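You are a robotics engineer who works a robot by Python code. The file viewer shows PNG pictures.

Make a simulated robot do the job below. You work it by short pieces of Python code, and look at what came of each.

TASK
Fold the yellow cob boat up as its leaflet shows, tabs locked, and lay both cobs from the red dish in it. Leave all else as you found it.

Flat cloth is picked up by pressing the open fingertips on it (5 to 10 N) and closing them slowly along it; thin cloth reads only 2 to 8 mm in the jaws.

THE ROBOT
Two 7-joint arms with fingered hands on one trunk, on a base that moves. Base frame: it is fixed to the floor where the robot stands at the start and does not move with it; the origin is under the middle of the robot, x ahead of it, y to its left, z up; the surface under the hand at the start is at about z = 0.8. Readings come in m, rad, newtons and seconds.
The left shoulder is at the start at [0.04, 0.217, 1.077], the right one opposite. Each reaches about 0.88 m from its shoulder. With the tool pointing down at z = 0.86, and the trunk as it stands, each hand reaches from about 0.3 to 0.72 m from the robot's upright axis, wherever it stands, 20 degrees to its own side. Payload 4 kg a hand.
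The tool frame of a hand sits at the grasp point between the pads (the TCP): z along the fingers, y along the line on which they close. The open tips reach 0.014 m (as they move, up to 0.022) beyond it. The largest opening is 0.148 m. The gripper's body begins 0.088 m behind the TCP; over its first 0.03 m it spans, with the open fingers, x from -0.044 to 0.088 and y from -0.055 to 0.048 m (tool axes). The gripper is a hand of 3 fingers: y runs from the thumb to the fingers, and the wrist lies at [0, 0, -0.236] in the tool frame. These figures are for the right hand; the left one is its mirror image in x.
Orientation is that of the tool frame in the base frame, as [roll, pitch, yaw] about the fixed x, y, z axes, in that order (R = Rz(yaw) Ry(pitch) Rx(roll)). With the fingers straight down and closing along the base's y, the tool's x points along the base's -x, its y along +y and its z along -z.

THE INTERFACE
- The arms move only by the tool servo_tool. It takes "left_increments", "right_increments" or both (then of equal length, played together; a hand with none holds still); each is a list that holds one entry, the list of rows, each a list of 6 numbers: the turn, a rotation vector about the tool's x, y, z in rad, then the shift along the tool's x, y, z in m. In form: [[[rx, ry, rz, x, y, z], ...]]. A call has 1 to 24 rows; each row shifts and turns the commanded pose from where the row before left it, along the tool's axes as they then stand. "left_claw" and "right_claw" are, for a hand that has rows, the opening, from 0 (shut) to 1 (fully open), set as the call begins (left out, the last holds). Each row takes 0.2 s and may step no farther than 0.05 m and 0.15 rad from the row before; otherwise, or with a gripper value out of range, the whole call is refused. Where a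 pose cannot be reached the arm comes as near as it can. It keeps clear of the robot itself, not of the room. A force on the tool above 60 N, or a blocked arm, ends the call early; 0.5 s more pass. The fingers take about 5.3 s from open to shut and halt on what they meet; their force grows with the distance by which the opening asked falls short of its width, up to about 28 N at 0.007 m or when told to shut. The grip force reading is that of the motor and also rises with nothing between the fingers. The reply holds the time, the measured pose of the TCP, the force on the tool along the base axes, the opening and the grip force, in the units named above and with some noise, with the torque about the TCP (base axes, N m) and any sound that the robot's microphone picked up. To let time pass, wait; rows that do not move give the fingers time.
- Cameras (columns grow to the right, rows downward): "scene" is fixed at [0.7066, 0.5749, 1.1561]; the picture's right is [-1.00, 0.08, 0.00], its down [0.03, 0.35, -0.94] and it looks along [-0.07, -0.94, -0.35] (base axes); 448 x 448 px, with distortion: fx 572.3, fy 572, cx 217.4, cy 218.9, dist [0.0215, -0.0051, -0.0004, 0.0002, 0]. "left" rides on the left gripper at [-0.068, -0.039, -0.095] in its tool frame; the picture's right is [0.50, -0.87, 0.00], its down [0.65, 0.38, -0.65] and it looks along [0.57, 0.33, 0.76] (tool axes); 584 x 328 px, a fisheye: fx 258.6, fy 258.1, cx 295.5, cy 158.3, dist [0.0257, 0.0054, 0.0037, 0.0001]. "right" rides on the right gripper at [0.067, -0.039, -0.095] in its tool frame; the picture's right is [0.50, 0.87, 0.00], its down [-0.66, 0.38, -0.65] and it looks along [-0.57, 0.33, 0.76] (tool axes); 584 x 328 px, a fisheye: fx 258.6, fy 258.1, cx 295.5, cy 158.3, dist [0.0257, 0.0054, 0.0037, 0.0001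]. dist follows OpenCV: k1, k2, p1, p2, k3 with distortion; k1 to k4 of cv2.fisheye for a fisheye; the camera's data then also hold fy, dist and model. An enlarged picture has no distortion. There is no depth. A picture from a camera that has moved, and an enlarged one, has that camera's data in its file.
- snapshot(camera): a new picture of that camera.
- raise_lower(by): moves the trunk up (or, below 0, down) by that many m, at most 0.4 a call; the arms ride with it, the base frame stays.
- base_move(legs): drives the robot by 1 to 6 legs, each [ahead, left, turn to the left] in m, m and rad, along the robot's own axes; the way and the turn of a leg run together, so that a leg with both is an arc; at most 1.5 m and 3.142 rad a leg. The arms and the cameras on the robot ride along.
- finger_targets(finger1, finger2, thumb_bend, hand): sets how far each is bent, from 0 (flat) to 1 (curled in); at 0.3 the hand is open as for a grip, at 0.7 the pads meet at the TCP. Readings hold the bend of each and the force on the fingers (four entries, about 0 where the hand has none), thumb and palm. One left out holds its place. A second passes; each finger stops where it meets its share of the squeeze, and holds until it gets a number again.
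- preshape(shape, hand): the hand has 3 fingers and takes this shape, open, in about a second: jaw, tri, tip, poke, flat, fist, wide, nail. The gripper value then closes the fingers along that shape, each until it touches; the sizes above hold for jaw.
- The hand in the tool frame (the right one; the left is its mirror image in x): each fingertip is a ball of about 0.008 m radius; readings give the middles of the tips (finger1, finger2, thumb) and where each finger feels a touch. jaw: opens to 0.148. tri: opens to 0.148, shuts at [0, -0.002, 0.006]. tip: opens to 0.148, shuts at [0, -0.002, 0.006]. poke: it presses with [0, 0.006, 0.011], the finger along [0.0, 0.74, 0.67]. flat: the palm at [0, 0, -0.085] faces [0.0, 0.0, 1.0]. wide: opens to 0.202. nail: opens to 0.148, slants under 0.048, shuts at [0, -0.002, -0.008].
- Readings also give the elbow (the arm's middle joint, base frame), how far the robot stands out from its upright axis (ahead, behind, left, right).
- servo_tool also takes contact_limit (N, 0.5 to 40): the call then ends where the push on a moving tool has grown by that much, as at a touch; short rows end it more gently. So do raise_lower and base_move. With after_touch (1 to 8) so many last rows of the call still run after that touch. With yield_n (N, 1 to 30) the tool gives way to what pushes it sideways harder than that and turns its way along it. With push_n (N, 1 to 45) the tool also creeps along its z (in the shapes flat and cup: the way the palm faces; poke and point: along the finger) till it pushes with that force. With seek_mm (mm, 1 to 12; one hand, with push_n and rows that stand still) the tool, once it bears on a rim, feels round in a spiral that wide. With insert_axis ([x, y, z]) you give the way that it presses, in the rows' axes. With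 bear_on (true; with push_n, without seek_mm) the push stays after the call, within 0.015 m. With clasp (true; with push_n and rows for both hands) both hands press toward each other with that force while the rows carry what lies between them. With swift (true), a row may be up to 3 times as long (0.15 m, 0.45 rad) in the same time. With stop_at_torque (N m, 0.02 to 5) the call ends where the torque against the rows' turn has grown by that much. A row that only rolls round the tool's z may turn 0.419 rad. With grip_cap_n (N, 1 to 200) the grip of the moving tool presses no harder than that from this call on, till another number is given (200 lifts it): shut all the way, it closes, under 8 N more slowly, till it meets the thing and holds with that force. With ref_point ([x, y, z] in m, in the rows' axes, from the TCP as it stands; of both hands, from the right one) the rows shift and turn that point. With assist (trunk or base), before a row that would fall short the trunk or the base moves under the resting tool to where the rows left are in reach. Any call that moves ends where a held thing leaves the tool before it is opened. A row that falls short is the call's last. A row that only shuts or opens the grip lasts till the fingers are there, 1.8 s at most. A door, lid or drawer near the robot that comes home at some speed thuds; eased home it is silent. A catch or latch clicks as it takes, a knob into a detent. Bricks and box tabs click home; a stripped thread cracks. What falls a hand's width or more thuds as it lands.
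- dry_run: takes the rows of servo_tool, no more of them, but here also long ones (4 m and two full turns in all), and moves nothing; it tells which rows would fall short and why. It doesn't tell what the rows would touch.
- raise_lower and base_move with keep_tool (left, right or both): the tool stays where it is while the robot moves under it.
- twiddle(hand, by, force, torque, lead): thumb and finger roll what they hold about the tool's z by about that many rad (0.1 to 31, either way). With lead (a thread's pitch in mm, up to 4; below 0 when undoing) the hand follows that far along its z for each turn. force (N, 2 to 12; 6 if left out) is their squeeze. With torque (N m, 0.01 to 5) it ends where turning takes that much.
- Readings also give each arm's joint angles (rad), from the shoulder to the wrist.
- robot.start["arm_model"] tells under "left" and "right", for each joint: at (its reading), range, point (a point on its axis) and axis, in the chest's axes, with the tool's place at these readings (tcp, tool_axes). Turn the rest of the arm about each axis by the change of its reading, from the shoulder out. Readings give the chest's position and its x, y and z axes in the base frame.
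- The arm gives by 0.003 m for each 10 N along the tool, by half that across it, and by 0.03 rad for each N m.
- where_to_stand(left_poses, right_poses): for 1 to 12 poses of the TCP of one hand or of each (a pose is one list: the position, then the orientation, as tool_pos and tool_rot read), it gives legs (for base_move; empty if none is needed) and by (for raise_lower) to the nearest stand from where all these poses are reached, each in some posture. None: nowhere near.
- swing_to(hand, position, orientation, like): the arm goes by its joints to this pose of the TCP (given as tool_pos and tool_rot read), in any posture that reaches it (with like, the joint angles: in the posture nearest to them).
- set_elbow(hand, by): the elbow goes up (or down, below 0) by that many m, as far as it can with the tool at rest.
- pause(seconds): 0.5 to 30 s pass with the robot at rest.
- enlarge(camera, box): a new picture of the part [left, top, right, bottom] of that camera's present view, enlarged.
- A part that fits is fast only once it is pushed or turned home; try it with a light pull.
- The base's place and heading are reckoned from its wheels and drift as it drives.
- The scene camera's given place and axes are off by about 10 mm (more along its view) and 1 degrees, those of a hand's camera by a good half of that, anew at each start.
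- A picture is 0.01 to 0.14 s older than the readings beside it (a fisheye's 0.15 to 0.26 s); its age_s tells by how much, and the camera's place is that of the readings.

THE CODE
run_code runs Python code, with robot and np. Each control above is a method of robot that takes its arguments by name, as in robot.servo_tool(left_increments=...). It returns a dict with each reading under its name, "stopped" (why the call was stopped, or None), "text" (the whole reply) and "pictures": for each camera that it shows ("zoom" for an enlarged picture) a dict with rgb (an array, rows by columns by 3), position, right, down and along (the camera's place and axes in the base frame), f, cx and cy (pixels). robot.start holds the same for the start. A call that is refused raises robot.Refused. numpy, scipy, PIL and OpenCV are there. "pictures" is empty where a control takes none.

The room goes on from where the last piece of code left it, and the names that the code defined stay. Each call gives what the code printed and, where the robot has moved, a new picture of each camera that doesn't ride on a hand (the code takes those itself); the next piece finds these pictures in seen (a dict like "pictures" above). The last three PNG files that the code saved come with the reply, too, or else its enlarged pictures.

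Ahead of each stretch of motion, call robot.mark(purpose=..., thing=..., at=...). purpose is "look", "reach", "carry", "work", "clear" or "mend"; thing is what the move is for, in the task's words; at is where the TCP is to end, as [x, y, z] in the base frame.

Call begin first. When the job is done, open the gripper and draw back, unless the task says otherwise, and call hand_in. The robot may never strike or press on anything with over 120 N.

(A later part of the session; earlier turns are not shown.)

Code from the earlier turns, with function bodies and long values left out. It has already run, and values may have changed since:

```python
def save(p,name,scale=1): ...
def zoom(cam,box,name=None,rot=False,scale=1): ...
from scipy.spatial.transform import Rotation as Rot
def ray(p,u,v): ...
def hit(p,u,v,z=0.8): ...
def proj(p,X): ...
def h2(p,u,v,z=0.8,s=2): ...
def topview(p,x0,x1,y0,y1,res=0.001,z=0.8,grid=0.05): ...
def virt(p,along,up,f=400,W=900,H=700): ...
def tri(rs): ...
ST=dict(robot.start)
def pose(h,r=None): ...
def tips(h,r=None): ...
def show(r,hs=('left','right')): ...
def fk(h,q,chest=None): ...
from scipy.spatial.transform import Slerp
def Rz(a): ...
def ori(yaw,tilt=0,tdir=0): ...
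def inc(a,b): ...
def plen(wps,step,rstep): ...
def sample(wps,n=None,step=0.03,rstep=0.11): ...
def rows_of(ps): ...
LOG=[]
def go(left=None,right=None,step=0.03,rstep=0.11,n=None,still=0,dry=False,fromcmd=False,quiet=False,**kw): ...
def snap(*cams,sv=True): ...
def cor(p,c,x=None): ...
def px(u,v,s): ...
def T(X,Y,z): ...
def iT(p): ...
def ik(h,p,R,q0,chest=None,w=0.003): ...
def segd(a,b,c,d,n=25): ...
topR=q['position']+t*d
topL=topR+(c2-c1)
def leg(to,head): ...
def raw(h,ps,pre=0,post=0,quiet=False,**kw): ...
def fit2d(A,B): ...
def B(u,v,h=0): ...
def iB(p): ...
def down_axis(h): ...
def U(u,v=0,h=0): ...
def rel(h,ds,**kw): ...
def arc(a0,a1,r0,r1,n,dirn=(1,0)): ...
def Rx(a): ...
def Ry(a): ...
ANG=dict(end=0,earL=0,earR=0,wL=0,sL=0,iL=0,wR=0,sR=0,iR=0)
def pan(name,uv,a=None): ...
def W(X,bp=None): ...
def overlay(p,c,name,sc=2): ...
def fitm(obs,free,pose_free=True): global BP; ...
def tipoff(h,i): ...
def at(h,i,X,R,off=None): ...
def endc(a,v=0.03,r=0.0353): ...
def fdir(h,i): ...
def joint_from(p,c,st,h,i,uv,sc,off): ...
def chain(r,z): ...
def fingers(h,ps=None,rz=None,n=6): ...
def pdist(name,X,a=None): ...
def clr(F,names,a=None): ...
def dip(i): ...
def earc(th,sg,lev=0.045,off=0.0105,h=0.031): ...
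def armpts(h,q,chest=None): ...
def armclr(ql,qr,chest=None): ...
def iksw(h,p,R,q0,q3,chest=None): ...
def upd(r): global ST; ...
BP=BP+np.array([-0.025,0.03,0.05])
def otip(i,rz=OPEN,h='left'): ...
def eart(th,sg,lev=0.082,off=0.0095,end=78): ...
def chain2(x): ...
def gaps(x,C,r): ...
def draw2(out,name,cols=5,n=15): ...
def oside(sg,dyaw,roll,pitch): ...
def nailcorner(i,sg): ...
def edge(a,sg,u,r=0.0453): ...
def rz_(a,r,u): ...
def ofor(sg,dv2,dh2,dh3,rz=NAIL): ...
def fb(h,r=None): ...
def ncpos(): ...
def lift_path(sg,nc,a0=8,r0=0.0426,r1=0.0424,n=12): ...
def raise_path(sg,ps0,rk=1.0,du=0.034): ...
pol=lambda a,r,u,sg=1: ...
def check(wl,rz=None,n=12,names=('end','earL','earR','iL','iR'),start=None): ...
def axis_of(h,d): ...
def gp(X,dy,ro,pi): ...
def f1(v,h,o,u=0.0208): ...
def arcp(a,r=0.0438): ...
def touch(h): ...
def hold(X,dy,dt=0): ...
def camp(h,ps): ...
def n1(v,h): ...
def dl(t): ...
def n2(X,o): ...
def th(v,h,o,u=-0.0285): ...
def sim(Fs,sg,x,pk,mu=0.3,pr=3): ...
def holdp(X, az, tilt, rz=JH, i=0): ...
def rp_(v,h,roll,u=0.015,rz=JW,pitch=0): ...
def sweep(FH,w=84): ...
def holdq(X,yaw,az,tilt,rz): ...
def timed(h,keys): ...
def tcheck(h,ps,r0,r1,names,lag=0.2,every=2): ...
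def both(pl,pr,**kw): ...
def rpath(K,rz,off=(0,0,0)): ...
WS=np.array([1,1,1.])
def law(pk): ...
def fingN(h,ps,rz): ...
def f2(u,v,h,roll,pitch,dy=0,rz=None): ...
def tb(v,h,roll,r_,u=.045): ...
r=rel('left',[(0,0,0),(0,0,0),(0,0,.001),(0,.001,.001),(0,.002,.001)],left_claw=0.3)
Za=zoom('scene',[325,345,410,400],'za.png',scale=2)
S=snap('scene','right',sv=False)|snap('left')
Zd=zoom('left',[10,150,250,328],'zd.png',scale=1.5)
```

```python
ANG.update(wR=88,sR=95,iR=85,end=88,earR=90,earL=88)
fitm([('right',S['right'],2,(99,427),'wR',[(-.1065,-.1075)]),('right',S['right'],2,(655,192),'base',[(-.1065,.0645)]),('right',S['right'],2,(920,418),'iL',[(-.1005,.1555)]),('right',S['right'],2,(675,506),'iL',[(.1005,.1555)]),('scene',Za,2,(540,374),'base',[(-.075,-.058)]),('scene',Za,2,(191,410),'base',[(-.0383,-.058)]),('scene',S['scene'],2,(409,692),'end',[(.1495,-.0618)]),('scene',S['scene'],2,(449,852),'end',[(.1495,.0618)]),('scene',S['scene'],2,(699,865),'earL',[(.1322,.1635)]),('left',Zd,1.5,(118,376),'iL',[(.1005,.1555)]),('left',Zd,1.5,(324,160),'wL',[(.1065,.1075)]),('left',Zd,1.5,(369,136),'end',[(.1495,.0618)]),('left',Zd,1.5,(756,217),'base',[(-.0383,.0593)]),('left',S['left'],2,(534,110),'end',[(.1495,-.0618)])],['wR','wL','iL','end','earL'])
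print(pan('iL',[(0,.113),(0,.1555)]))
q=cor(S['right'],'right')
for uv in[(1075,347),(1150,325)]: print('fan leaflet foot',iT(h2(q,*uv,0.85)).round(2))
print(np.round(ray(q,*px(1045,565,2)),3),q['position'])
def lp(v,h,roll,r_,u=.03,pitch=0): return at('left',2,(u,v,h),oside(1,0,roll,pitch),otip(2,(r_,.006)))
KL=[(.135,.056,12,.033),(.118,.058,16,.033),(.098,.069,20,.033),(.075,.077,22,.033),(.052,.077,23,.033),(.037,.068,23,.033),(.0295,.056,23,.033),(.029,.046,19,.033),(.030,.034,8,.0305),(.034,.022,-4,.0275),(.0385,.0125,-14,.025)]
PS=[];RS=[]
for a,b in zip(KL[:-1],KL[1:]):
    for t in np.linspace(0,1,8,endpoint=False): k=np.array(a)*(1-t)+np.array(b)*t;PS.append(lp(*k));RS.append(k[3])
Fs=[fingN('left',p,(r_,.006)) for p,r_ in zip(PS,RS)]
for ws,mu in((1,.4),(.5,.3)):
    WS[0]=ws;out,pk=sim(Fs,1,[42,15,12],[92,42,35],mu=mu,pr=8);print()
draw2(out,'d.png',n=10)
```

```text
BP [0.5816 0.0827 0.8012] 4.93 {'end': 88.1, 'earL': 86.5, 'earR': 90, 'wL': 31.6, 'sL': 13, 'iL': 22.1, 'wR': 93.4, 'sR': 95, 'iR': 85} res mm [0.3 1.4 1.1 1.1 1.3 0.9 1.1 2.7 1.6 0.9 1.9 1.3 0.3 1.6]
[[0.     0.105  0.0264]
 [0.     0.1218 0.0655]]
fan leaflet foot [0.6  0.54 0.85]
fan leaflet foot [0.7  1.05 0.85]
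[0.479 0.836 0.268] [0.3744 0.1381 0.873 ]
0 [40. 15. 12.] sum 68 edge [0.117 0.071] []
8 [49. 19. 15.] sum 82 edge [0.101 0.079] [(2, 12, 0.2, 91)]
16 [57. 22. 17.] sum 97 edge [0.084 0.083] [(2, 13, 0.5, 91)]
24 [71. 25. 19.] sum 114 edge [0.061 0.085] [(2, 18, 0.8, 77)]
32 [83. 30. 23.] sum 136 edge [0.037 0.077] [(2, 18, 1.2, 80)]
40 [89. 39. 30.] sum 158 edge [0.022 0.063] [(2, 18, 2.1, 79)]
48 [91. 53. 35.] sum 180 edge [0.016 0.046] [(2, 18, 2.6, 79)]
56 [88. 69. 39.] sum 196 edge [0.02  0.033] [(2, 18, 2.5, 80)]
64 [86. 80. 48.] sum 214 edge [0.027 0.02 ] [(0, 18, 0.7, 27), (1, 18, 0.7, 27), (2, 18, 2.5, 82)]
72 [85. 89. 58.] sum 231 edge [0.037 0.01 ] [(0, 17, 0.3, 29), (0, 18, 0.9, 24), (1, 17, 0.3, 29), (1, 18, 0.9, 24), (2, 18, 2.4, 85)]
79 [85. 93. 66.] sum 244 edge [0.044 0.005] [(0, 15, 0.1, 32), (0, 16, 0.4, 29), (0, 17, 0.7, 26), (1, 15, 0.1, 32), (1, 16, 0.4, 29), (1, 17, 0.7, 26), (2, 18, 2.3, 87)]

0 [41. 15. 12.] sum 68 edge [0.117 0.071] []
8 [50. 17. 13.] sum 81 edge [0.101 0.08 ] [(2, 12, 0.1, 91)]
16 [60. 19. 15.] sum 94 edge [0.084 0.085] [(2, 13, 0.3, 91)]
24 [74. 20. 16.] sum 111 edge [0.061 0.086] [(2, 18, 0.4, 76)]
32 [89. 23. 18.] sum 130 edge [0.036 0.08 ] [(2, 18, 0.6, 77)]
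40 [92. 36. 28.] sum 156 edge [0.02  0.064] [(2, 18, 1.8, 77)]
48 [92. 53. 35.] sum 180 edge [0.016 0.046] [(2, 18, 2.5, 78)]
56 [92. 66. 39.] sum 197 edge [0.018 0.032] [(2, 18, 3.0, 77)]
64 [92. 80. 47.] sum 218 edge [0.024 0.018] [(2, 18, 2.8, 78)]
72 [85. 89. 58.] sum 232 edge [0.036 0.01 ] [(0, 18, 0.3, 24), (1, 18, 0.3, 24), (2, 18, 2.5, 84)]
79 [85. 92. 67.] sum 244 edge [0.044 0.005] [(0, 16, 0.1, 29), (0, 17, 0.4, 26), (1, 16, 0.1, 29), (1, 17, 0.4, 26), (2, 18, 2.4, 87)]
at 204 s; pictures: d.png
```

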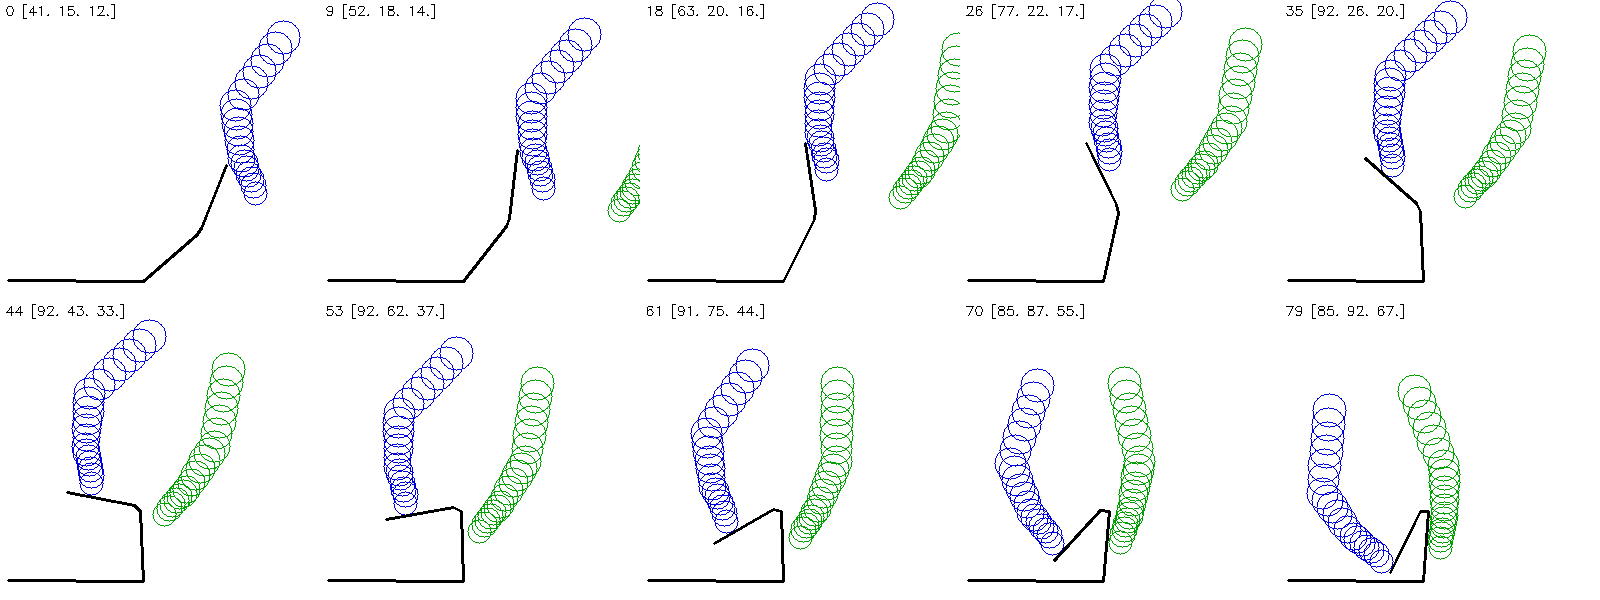

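```python
ANG.update(wR=89)
Rg=Rz(BP[2])@ori(0,25,0);G=(W((-.045,-.056,.030)),Rg)
pl_,Rl0=pose('left');pr_,Rr0=pose('right')
pl=timed('left',[(3,(pl_+U(-.004,0,.055),Rl0)),(6,lp(-.03,.10,-8,.033,.04)),(12,lp(.125,.097,6,.033)),(14,lp(.148,.085,10,.033)),(17,lp(.147,.052,14,.033))])
pr2=timed('right',[(2,(pr_+U(0,0,.025),Rr0)),(7,(W((-.08,.02,.072)),Slerp([0,1],Rot.from_matrix([Rr0,Rg]))(0.35).as_matrix())),(13,(G[0]+U(-.004,0,.05),Rg)),(17,(G[0]+U(0,0,.005),Rg))])
ql=np.array(ST['left_joint angles']);qr=np.array(ST['right_joint angles'])
for i,(a,b) in enumerate(zip(pl,pr2)):
    r_=min(.028,.0105+.0028*i);F=fingers('left',a,(.033,.006));FH=fingers('right',b,(r_,.006))
    ql,e=iksw('left',*a,ql,-1.8);qr,e2=iksw('right',*b,qr,-1.5)
    print(i,{k:min(v) for k,v in clr(F,['end','wR','earL','iL']).items()},{k:min(v) for k,v in clr(FH,['wR','iR','base','wL']).items()},np.min(np.linalg.norm(F.reshape(-1,1,3)-FH.reshape(1,-1,3),axis=-1)).round(3),armclr(ql,qr)[0],round(e,3),round(e2,3),camp('right',b).round(3))
a_,ra=armpts('right',qr);print('right arm to stand',np.min(np.linalg.norm(a_[:,None]-np.vstack([np.linspace(topL,topR,30),np.linspace(topL,T(.36,-.19,.8),20)])[None],axis=-1)-ra[:,None]),iT(fk('right',qr)[2][3]),iT(fk('left',ql)[2][3]),ql.round(2),qr.round(2))
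print(robot.dry_run(left_increments=[rows_of(pl)],right_increments=[rows_of(pr2)])['text'])
```

```text
0 {'end': 0.3, 'wR': 6.5, 'earL': 61.2, 'iL': 106.5} {'wR': 57.0, 'iR': 50.7, 'base': 1.0, 'wL': 5.9} 0.087 0.086 0.0 0.0 [-0.194  0.019  0.07 ]
1 {'end': 7.8, 'wR': 6.2, 'earL': 67.2, 'iL': 112.5} {'wR': 56.3, 'iR': 49.9, 'base': 12.4, 'wL': 15.3} 0.084 0.085 0.0 0.0 [-0.194  0.019  0.083]
2 {'end': 18.1, 'wR': 14.3, 'earL': 75.8, 'iL': 119.7} {'wR': 56.7, 'iR': 50.7, 'base': 23.9, 'wL': 24.6} 0.081 0.084 0.0 0.0 [-0.194  0.019  0.095]
3 {'end': 30.2, 'wR': 30.1, 'earL': 84.5, 'iL': 127.0} {'wR': 51.7, 'iR': 46.0, 'base': 29.0, 'wL': 31.0} 0.076 0.083 0.0 0.0 [-0.192  0.013  0.101]
4 {'end': 41.5, 'wR': 34.2, 'earL': 79.3, 'iL': 121.0} {'wR': 48.1, 'iR': 43.1, 'base': 34.3, 'wL': 37.3} 0.064 0.079 0.0 0.0 [-0.19   0.006  0.107]
5 {'end': 53.9, 'wR': 44.5, 'earL': 73.1, 'iL': 112.9} {'wR': 46.2, 'iR': 41.1, 'base': 39.7, 'wL': 43.5} 0.055 0.076 0.0 0.0 [-0.189 -0.     0.113]
6 {'end': 66.7, 'wR': 58.7, 'earL': 72.1, 'iL': 102.8} {'wR': 44.5, 'iR': 39.2, 'base': 45.3, 'wL': 49.7} 0.049 0.072 0.0 0.0 [-0.187 -0.007  0.119]
7 {'end': 65.5, 'wR': 74.9, 'earL': 58.4, 'iL': 78.0} {'wR': 43.6, 'iR': 38.1, 'base': 51.5, 'wL': 57.0} 0.05 0.067 0.0 0.0 [-0.185 -0.013  0.126]
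8 {'end': 65.0, 'wR': 93.9, 'earL': 53.2, 'iL': 54.1} {'wR': 35.3, 'iR': 31.0, 'base': 54.0, 'wL': 64.4} 0.072 0.068 0.0 0.0 [-0.179 -0.027  0.127]
9 {'end': 71.4, 'wR': 114.3, 'earL': 53.7, 'iL': 33.0} {'wR': 29.3, 'iR': 25.2, 'base': 54.5, 'wL': 72.6} 0.078 0.079 0.0 0.0 [-0.174 -0.041  0.129]
10 {'end': 85.0, 'wR': 136.6, 'earL': 50.4, 'iL': 20.9} {'wR': 23.0, 'iR': 19.2, 'base': 54.9, 'wL': 82.2} 0.088 0.098 0.0 0.0 [-0.168 -0.054  0.131]
11 {'end': 92.7, 'wR': 160.2, 'earL': 57.8, 'iL': 28.2} {'wR': 18.9, 'iR': 18.1, 'base': 55.3, 'wL': 92.9} 0.111 0.123 0.0 0.0 [-0.162 -0.068  0.134]
12 {'end': 105.7, 'wR': 184.7, 'earL': 73.2, 'iL': 23.2} {'wR': 20.7, 'iR': 23.0, 'base': 55.8, 'wL': 104.3} 0.14 0.152 0.0 0.0 [-0.156 -0.081  0.136]
13 {'end': 109.9, 'wR': 194.1, 'earL': 77.9, 'iL': 20.6} {'wR': 23.4, 'iR': 18.8, 'base': 56.3, 'wL': 115.8} 0.159 0.171 0.0 0.0 [-0.15  -0.095  0.138]
14 {'end': 115.2, 'wR': 203.9, 'earL': 84.2, 'iL': 23.6} {'wR': 17.3, 'iR': 11.2, 'base': 45.1, 'wL': 109.3} 0.172 0.185 0.0 0.0 [-0.149 -0.095  0.127]
15 {'end': 111.1, 'wR': 201.2, 'earL': 78.9, 'iL': 17.7} {'wR': 11.4, 'iR': 8.2, 'base': 33.8, 'wL': 103.6} 0.172 0.186 0.0 0.0 [-0.148 -0.095  0.115]
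16 {'end': 107.5, 'wR': 199.0, 'earL': 73.9, 'iL': 12.8} {'wR': 9.3, 'iR': 8.1, 'base': 22.6, 'wL': 98.8} 0.173 0.187 0.0 0.0 [-0.147 -0.095  0.104]
17 {'end': 104.3, 'wR': 197.3, 'earL': 69.4, 'iL': 8.3} {'wR': 9.5, 'iR': 7.9, 'base': 11.3, 'wL': 95.0} 0.173 0.189 0.0 0.0 [-0.146 -0.095  0.093]
right arm to stand 0.06977351469530674 [ 0.2581 -0.188   1.0377] [0.3933 0.4995 1.0865] [ 1.78  1.42 -1.8   1.65 -1.86  1.65 -1.3 ] [ 1.45 -0.3  -1.5   1.28 -2.6   1.69  2.09]
every row is in reach
left fingertips at the last pose, as now bent (base frame): [[0.611, 0.338, 0.841], [0.559, 0.333, 0.841], [0.589, 0.291, 0.852]]
right fingertips at the last pose, as now bent (base frame): [[0.525, 0.084, 0.818], [0.542, 0.085, 0.826], [0.535, 0.071, 0.823]]
at 204 s; pictures: scene
```

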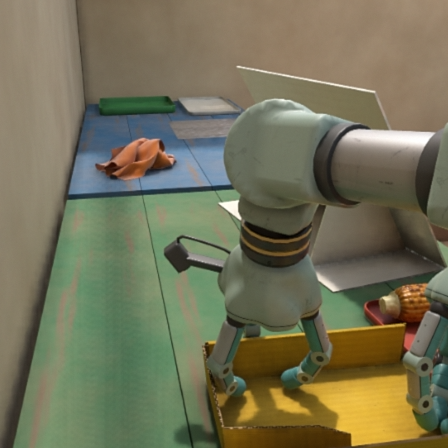

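```python
pl=timed('left',[(1,(pl_+U(-.005,0,.016),Rl0)),(3,(pl_+U(-.007,0,.055),Rl0)),(6,lp(-.03,.10,-8,.033,.042)),(12,lp(.125,.097,6,.033)),(14,lp(.148,.085,10,.033)),(17,lp(.147,.052,14,.033))])
robot.mark(purpose='reach',thing='left inner flap of the yellow cob boat',at=[float(x) for x in pl[-1][0]])
r=both(pl,pr2,left_claw=0.338,right_claw=0.27)
print(iB(tips('left')).round(4),iB(tips('right')).round(4),fb('left'),fb('right'),touch('left'),touch('right'))
S=snap('scene','left','right')
```

```text
t 208.3 stopped: None
left pos [0.5877, 0.323, 0.8503] rot [-2.897, 0.001, -3.054] F [0.6, -0.2, -0.5] w 0.0503 gf 0.1 ff [0.1, 0.0, 0.0, 0.1, 0.1, 0.1] bend [0.57, 0.57, 0.56]
  tips(tool) [[-0.0277, 0.0173, 0.0064], [0.0294, 0.0169, 0.0062], [0.0001, -0.0325, 0.0059]] elbow [0.3418, 0.534, 1.0926] q [1.887, 1.414, -1.918, 1.641, -1.836, 1.625, -1.304]
right pos [0.5337, 0.0792, 0.829] rot [-3.14, 0.432, -3.061] F [0.5, -0.3, 1.0] w 0.0397 gf 0.0 ff [0.0, 0.0, 0.1, 0.0, 0.0, 0.0] bend [0.59, 0.6, 0.59]
  tips(tool) [[0.0237, 0.0147, 0.0061], [-0.0242, 0.014, 0.0058], [0.0001, -0.0286, 0.0059]] elbow [0.2775, -0.1627, 1.0603] q [1.529, -0.309, -1.618, 1.257, -2.436, 1.555, 2.189]
  * left joints allow a turn about the tool's z of [1.571, -4.189]
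  * right joints allow a turn about the tool's z of [1.047, -5.411]
[[0.0602 0.1981 0.0387]
 [0.0031 0.1977 0.039 ]
 [0.0325 0.1499 0.0512]] [[-0.0611 -0.0406  0.0123]
 [-0.0178 -0.0416  0.0326]
 [-0.04   -0.0841  0.0224]] [ 0.5806 -0.2508 -0.5   ] [ 0.4724 -0.3419  1.    ] [] []
snap 62
at 208 s; pictures: scene, scene.png, left.png, right.png
```

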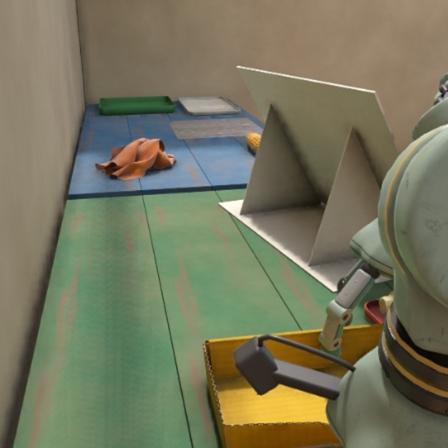

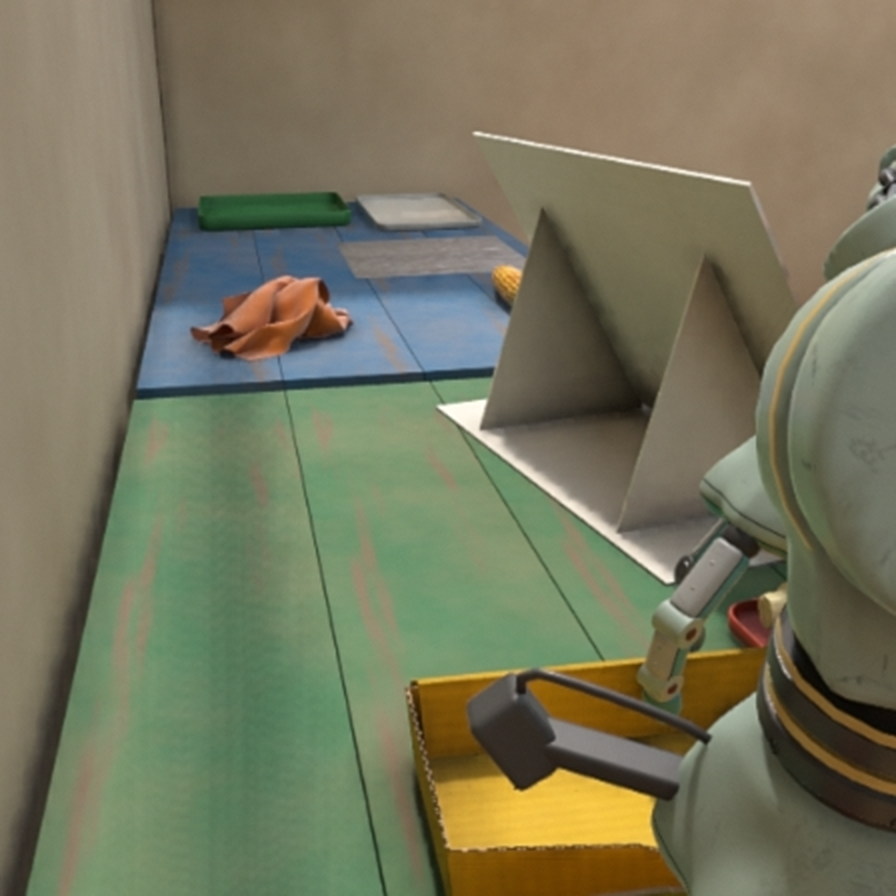

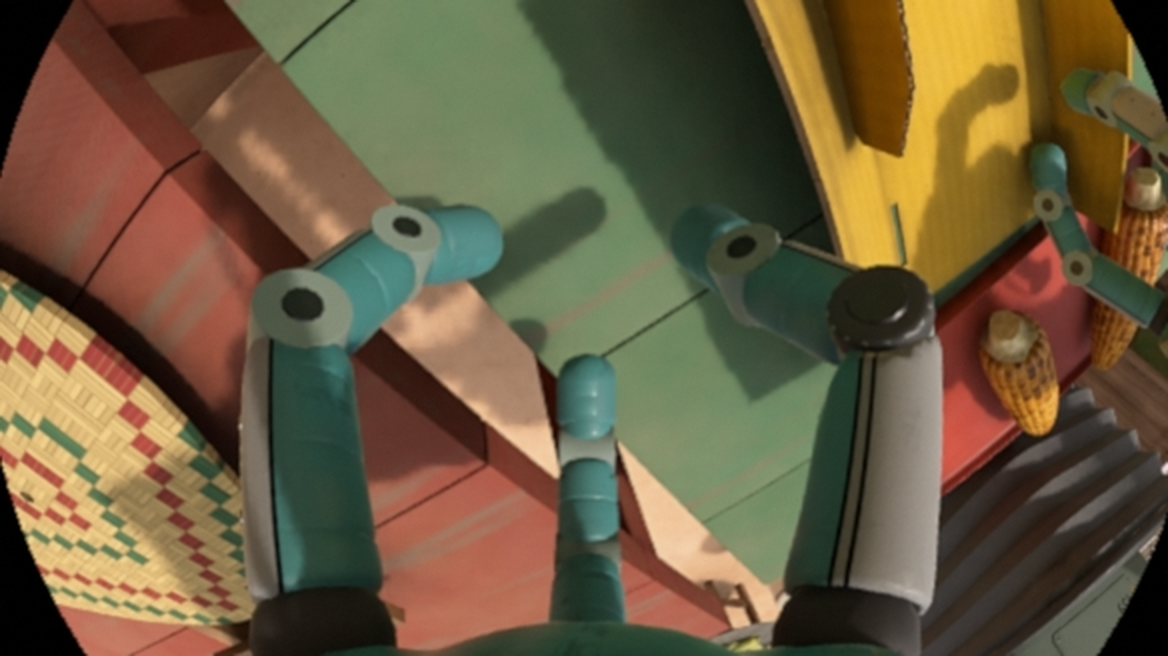

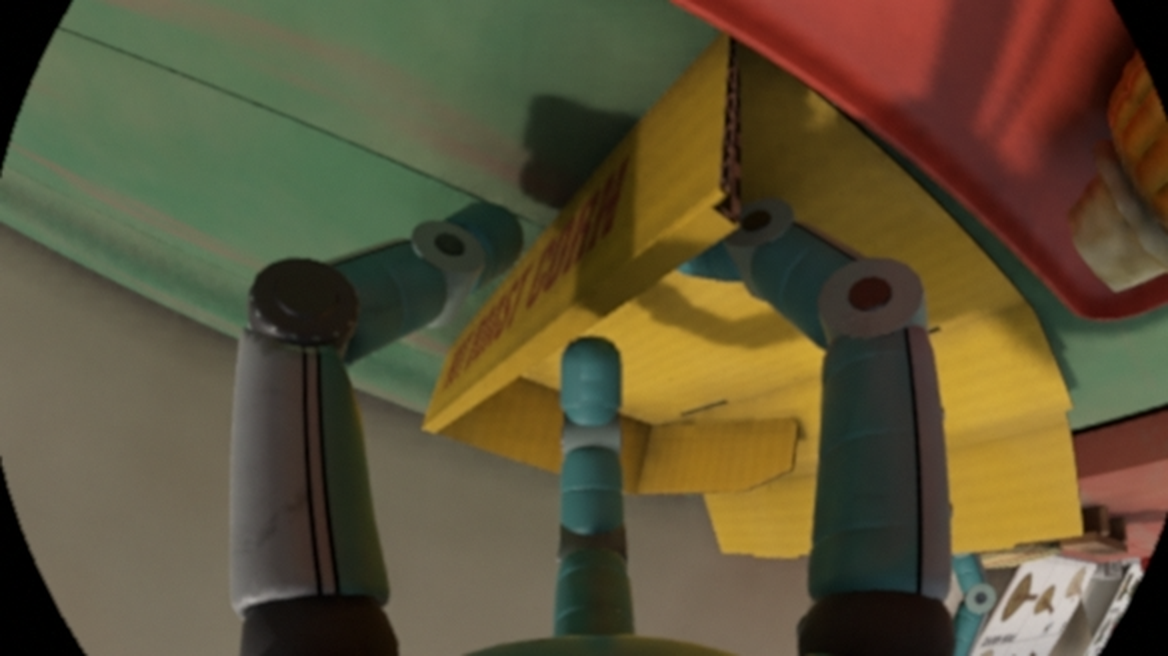

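```python
robot.mark(purpose='reach',thing='right wall of the yellow cob boat',at=[float(x) for x in pose('right')[0]])
r=rel('right',[(0,-.001,0),(0,-.001,0)],post=5,right_claw=0.0,grip_cap_n=12)
print(iB(tips('right')).round(4),fb('right'),touch('right'))
S=snap('left','right')
```

```text
t 210.3 stopped: None
right pos [0.5324, 0.0772, 0.8278] rot [-3.14, 0.432, -3.061] F [-0.6, -0.7, -0.3] w 0.0069 gf 12.3 ff [6.4, 4.8, 0.1, 0.0, 7.2, 0.0] bend [0.71, 0.7, 0.67]
  tips(tool) [[0.005, 0.005, 0.0058], [-0.0084, 0.0049, 0.0035], [0.0003, -0.0128, 0.0055]] elbow [0.2778, -0.1648, 1.0599] q [1.525, -0.304, -1.62, 1.262, -2.44, 1.553, 2.192]
  * left_mean force [-0.1, -0.06, -0.11]
  * right_mean force [0.12, 0.0, -0.13]
  * right_touch [[0.0028, 0.0014, 0.0051], [-0.0053, 0.0018, 0.0055], [0.0, -0.0083, 0.0058]]
  * right joints allow a turn about the tool's z of [1.047, -5.411]
[[-0.0458 -0.0523  0.0192]
 [-0.0346 -0.0525  0.0269]
 [-0.0418 -0.0701  0.0215]] [ 0.1196 -0.0103 -0.13  ] [array([-0.0441, -0.0559,  0.0208]), array([-0.0366, -0.0556,  0.0238]), array([-0.0413, -0.0656,  0.0213])]
snap 63
at 210 s; pictures: scene, left.png, right.png
```

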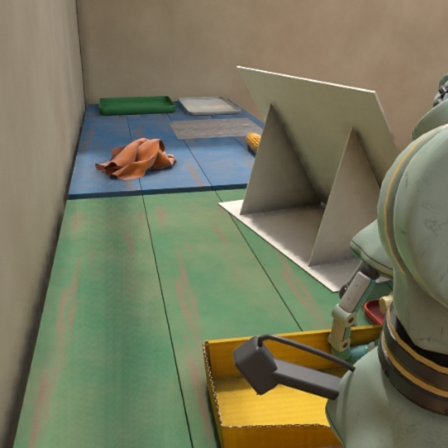

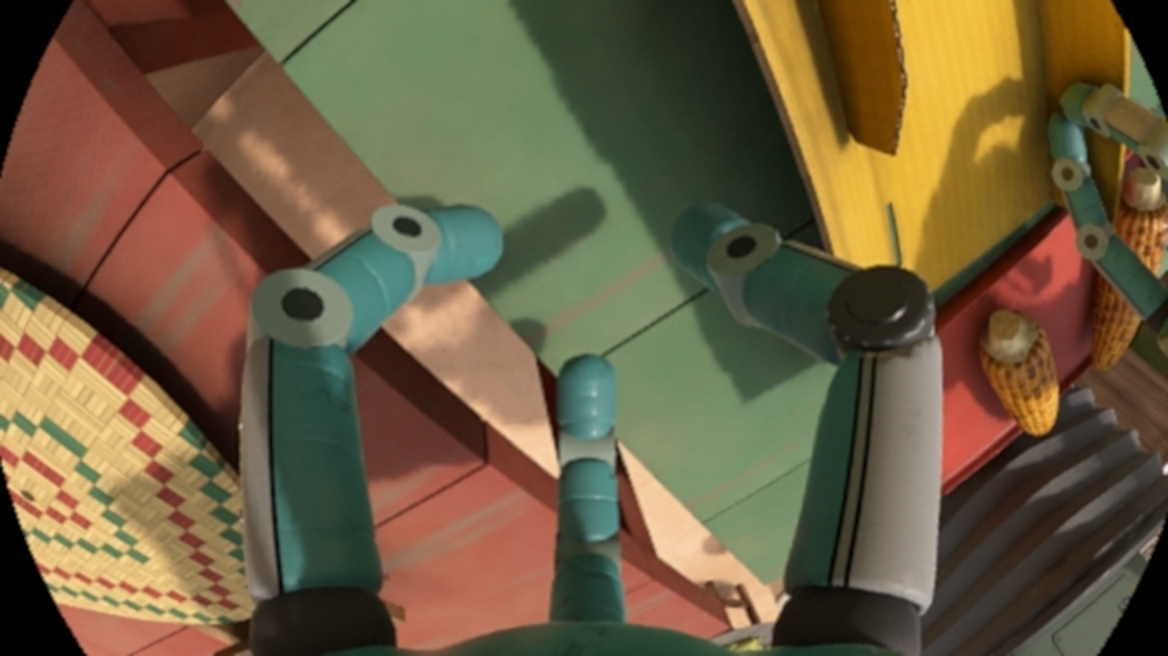

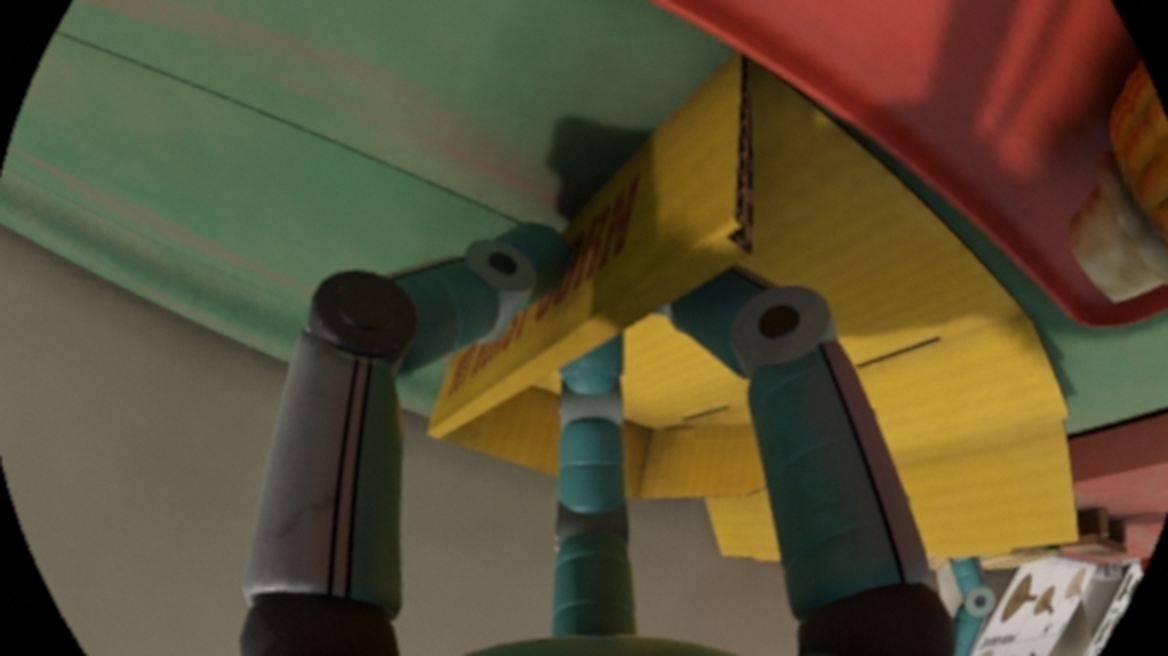

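```python
fitm([('right',S['right'],2,(938,340),'base',[(-.075,.0593)]),('right',S['right'],2,(727,407),'base',[(.0383,.0593)]),('right',S['right'],2,(683,418),'base',[(.075,.0593)]),('right',S['right'],2,(1077,541),'iL',[(-.1005,.1555)]),('right',S['right'],2,(723,555),'iL',[(.1005,.1555)]),('right',S['right'],2,(1068,418),'wL',[(-.1065,.1075)]),('left',S['left'],2,(889,203),'base',[(-.0383,.0593)]),('left',S['left'],2,(899,262),'base',[(-.075,.0593)]),('scene',seen['scene'],1,(204.5,344),'end',[(.1495,-.0618)]),('scene',seen['scene'],1,(224,426),'end',[(.1495,.0618)])],['wL','iL'])
robot.mark(purpose='work',thing='right wall of the yellow cob boat',at=[float(x) for x in pose('right')[0]])
r=rel('right',[(0,0,-.002)],post=1,push_n=6,insert_axis=down_axis('right'),bear_on=True,quiet=True);print(ST['right_ft_force'],r['stopped'])
KL=[(.136,.050,16,.033,.025),(.124,.055,18,.033,.018),(.111,.063,19,.033,.016),(.097,.070,20,.033,.016),(.082,.075,22,.033,.016),(.066,.0775,23,.033,.016),(.051,.076,23,.033,.016),(.039,.069,23,.033,.016),(.032,.061,23,.033,.016),(.030,.056,23,.033,.016)]
ps=[pose('left')]+[lp(*k) for k in KL]
robot.mark(purpose='work',thing='left inner flap of the yellow cob boat',at=[float(x) for x in ps[-1][0]])
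r=raw('left',ps)
print(iB(tips('left')).round(4),fb('left'),fb('right'),touch('left'),ST['right_finger forces'])
S=snap('scene','left','right')
```

```text
BP [0.5832 0.0806 0.8012] 3.46 {'end': 88.1, 'earL': 86.5, 'earR': 90, 'wL': 37.4, 'sL': 13, 'iL': 8.5, 'wR': 89, 'sR': 95, 'iR': 85} res mm [2.  1.9 1.  0.2 0.3 0.3 1.9 0.4 2.3 2.1]
[-1.1, -0.8, 7.4] None
t 213.8 stopped: None
left pos [0.5851, 0.1992, 0.8506] rot [-2.734, -0.005, -3.083] F [-0.5, 1.0, 1.1] w 0.0504 gf 0.0 ff [0.1, 0.0, 0.1, 0.1, 2.2, 0.0] bend [0.57, 0.57, 0.56]
  tips(tool) [[-0.0277, 0.0173, 0.0064], [0.0294, 0.0169, 0.0062], [0.0, -0.0334, 0.0055]] elbow [0.3825, 0.4913, 1.1015] q [1.834, 1.257, -1.922, 1.719, -1.634, 1.335, -1.042]
  * left_touch [None, None, [-0.0006, -0.036, 0.0153]]
  * right_still pressing with 6
  * right_touch [[0.002, 0.0009, 0.005], None, [0.0001, -0.0073, 0.0064]]
  * left joints allow a turn about the tool's z of [1.92, -4.014]
[[ 0.0437  0.0756  0.0365]
 [-0.0134  0.0754  0.0372]
 [ 0.0161  0.0294  0.0576]] [-0.4387  1.0284  1.1   ] [-0.1844 -1.3914  5.    ] [None, None, array([0.0166, 0.0231, 0.0496])] [13.4, 0.0, 0.1, 0.1, 14.2, 0.1]
snap 64
at 214 s; pictures: scene, scene.png, left.png, right.png
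```

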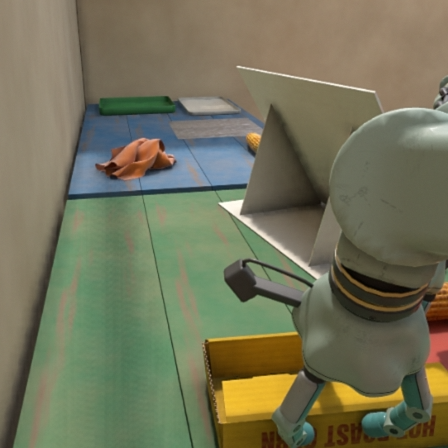

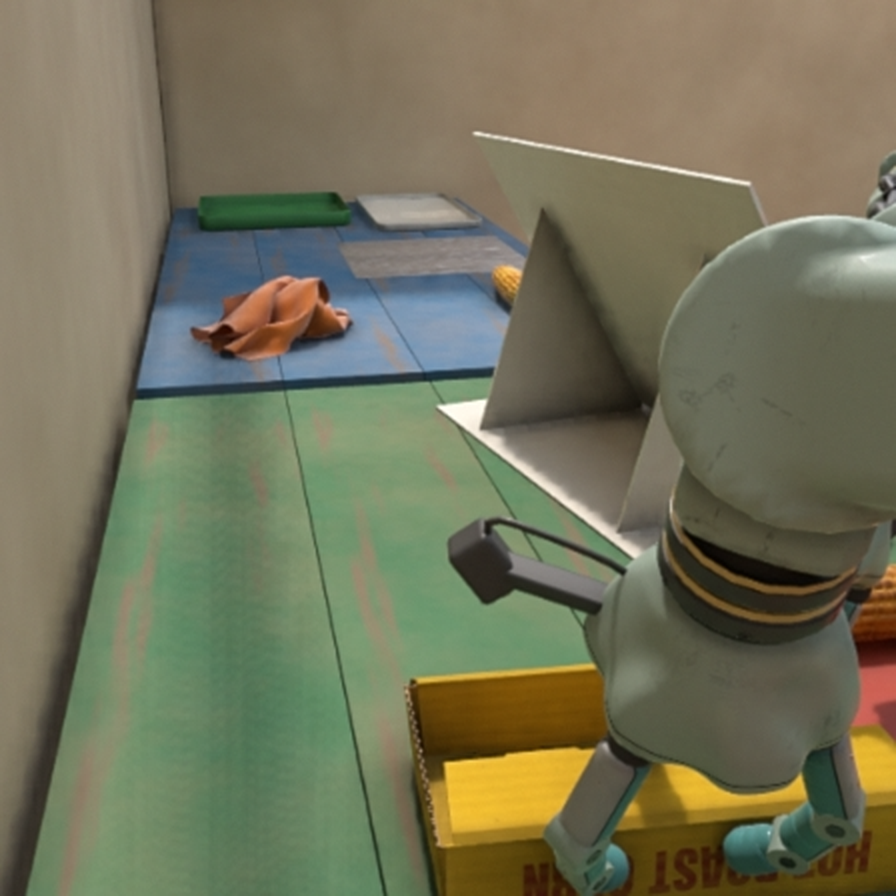

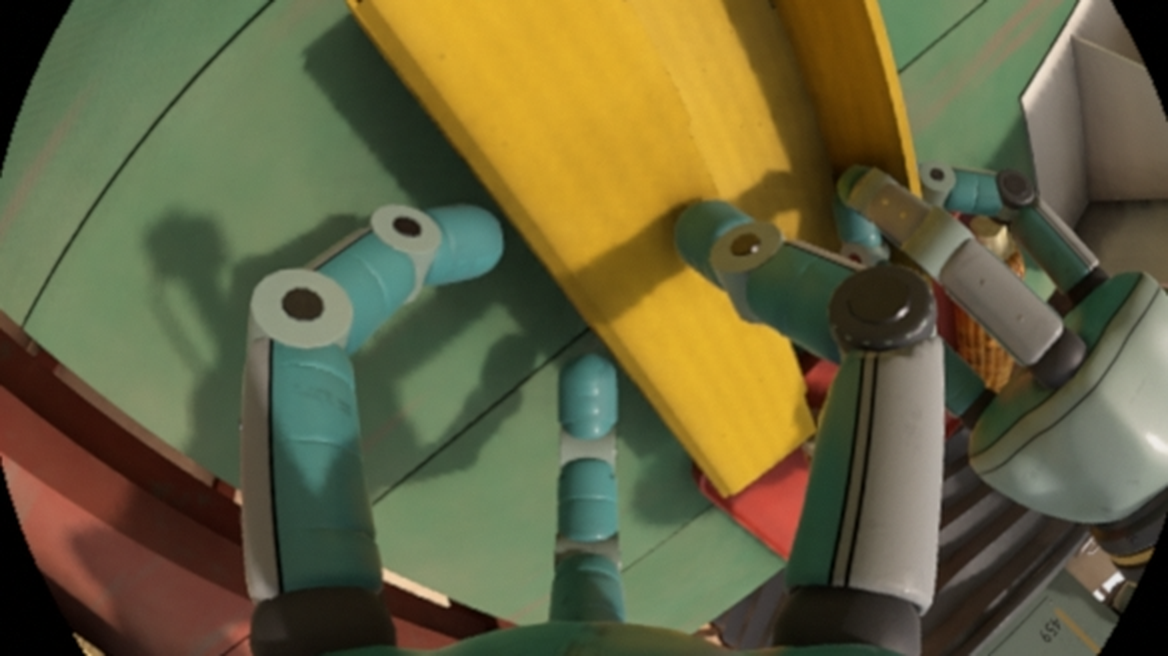

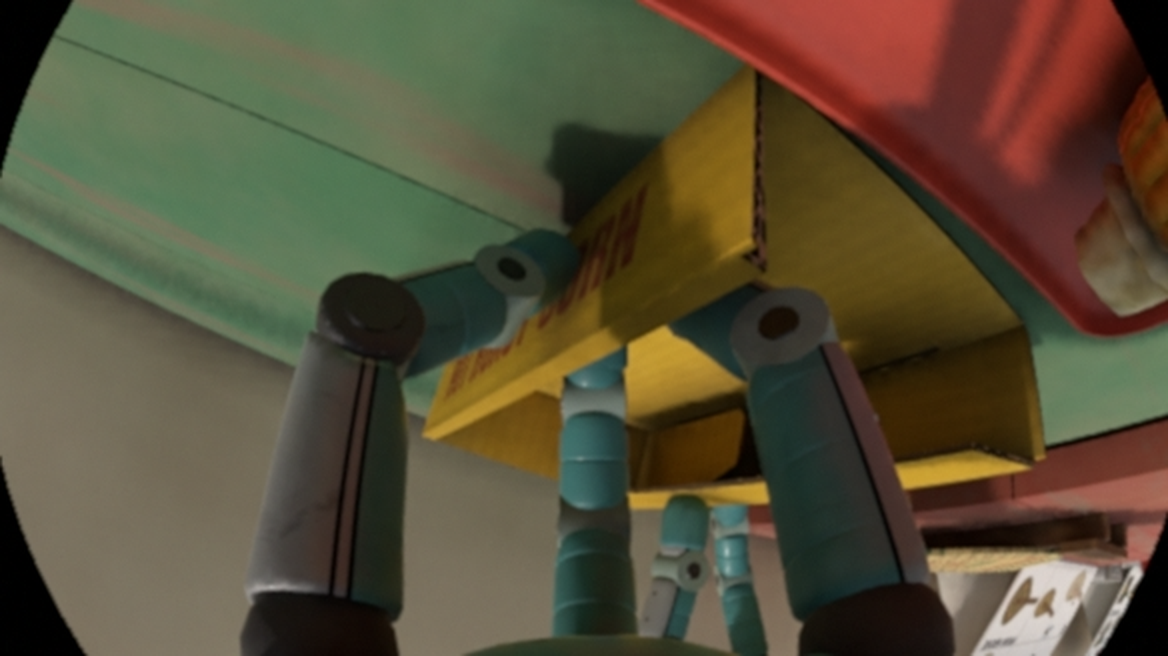

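```python
Zc=zoom('right',[300,185,400,265],'zc.png',scale=1.5);Za=zoom('scene',[205,385,268,448],'za.png',scale=2)
ANG.update(wL=90,sL=55,iL=28,earL=95)
fitm([('right',S['right'],2,(937,351),'base',[(-.075,.0593)]),('right',S['right'],2,(1025,325),'base',[(-.1065,.0645)]),('right',S['right'],2,(1042,459),'wL',[(-.1065,.1075)]),('left',S['left'],2,(815,434),'iL',[(-.1005,.1555)]),('scene',S['scene'],2,(444,763),'iL',[(.1005,.1555)]),('scene',S['scene'],2,(409,689),'end',[(.1495,-.0618)]),('scene',S['scene'],2,(440,849),'wL',[(.1065,.1075)]),('right',S['right'],2,(743,414),'earL',[(.112,.1635)]),('right',S['right'],2,(741,460),'earL',[(.1322,.1635)])],['wL','iL','earL'])
print(pan('earL',[(.143,.1387),(.112,.1635)]),pan('iL',[(0,.113),(0,.1555)]),iB(tips('left')).round(4))
```

```text
BP [0.5853 0.0828 0.8012] 2.65 {'end': 88.1, 'earL': 101.3, 'earR': 90, 'wL': 93.5, 'sL': 55, 'iL': 23.6, 'wR': 89, 'sR': 95, 'iR': 85} res mm [1.3 1.6 1.2 0.9 1.9 2.7 0.8 3.4 3.1]
[[0.0323 0.0467 0.039 ]
 [0.007  0.0418 0.0088]] [[0.     0.0572 0.0458]
 [0.     0.0151 0.0517]] [[ 0.0407  0.0738  0.0365]
 [-0.0164  0.0728  0.0372]
 [ 0.0136  0.0273  0.0576]]
at 214 s; pictures: zc.png, za.png
```

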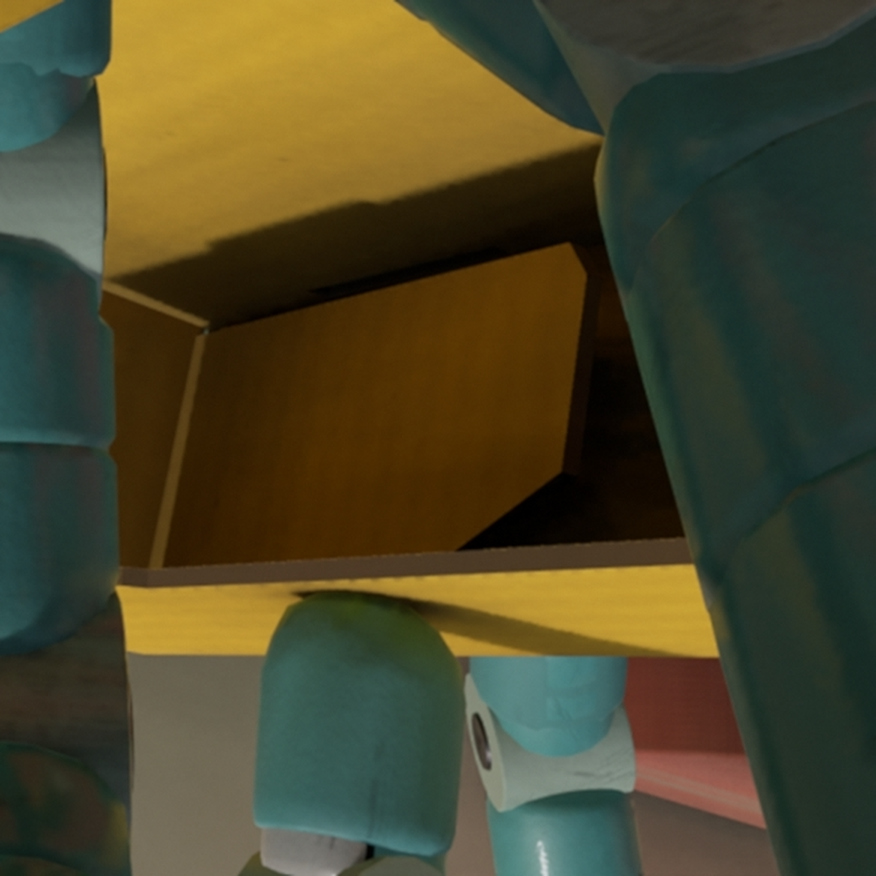

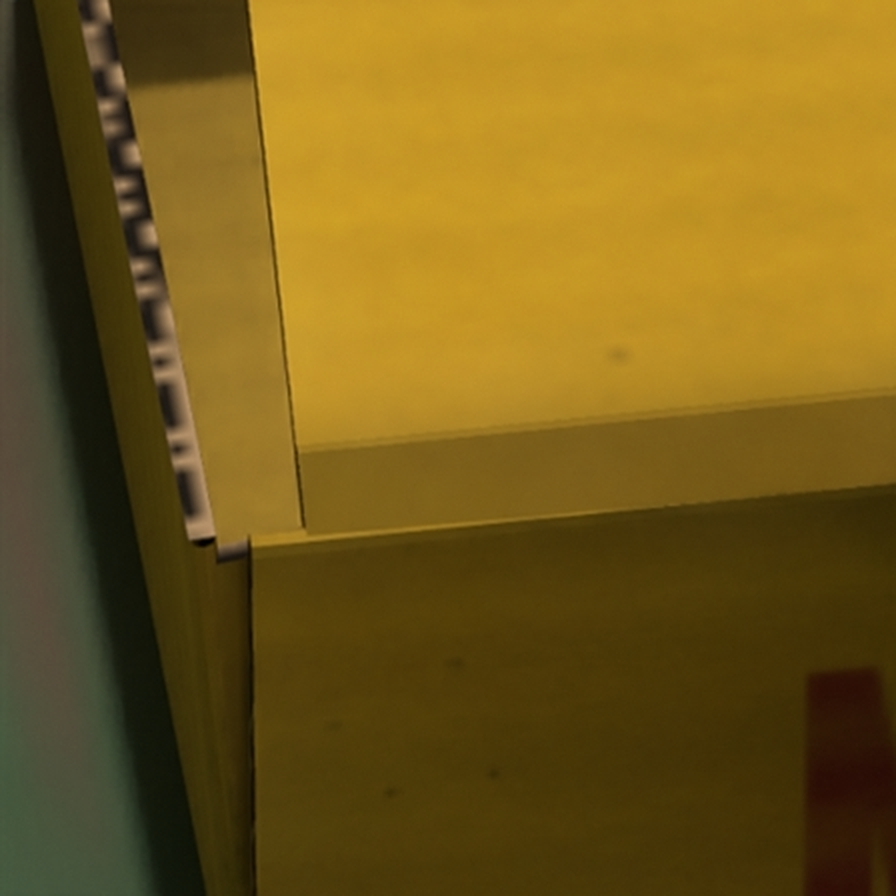

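```python
ps=[pose('left')]+[lp(*k,.014) for k in[(.032,.0545,22,.031),(.0345,.050,20,.0295),(.034,.044,17,.0295),(.033,.038,12,.0295)]]
ps[0]=(ps[0][0]+U(0,0,-.001),ps[0][1])
r=raw('left',ps,left_claw=0.29)
print(iB(tips('left')).round(4),fb('left'),fb('right'),touch('left'),ST['right_finger forces'])
S=snap('scene','right');Zc=zoom('right',[300,150,540,265],'zc.png',scale=1.5)
```

```text
t 215.2 stopped: None
left pos [0.5859, 0.2008, 0.85] rot [-2.931, 0.01, -3.095] F [0.3, 1.9, 19.0] w 0.0316 gf 18.7 ff [10.8, 8.0, 0.0, 0.0, 5.2, 0.0] bend [0.73, 0.73, 0.62]
  tips(tool) [[-0.0072, 0.0029, -0.0042], [0.007, 0.0033, -0.0041], [-0.0004, -0.0161, 0.0014]] elbow [0.4027, 0.4652, 1.1156] q [1.888, 1.154, -1.983, 1.709, -1.787, 1.484, -0.988]
  * left_touch [[-0.0031, -0.0002, 0.003], [0.0029, -0.0001, 0.0024], [0.0037, -0.0155, 0.0103]]
  * right_still pressing with 6
  * right_touch [[0.0015, 0.0005, 0.0052], None, [0.0003, -0.0068, 0.0058]]
  * left joints allow a turn about the tool's z of [1.92, -4.014]
[[0.0212 0.0654 0.0524]
 [0.007  0.0658 0.052 ]
 [0.0145 0.0457 0.0508]] [ 0.3874  1.8841 19.    ] [-0.2598 -1.2894  6.    ] [array([0.0172, 0.0609, 0.0459]), array([0.0112, 0.0611, 0.0464]), array([0.0104, 0.0444, 0.0419])] [14.0, 0.0, 0.1, 0.0, 14.7, 0.0]
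snap 65
at 216 s; pictures: scene, scene.png, right.png, zc.png
```

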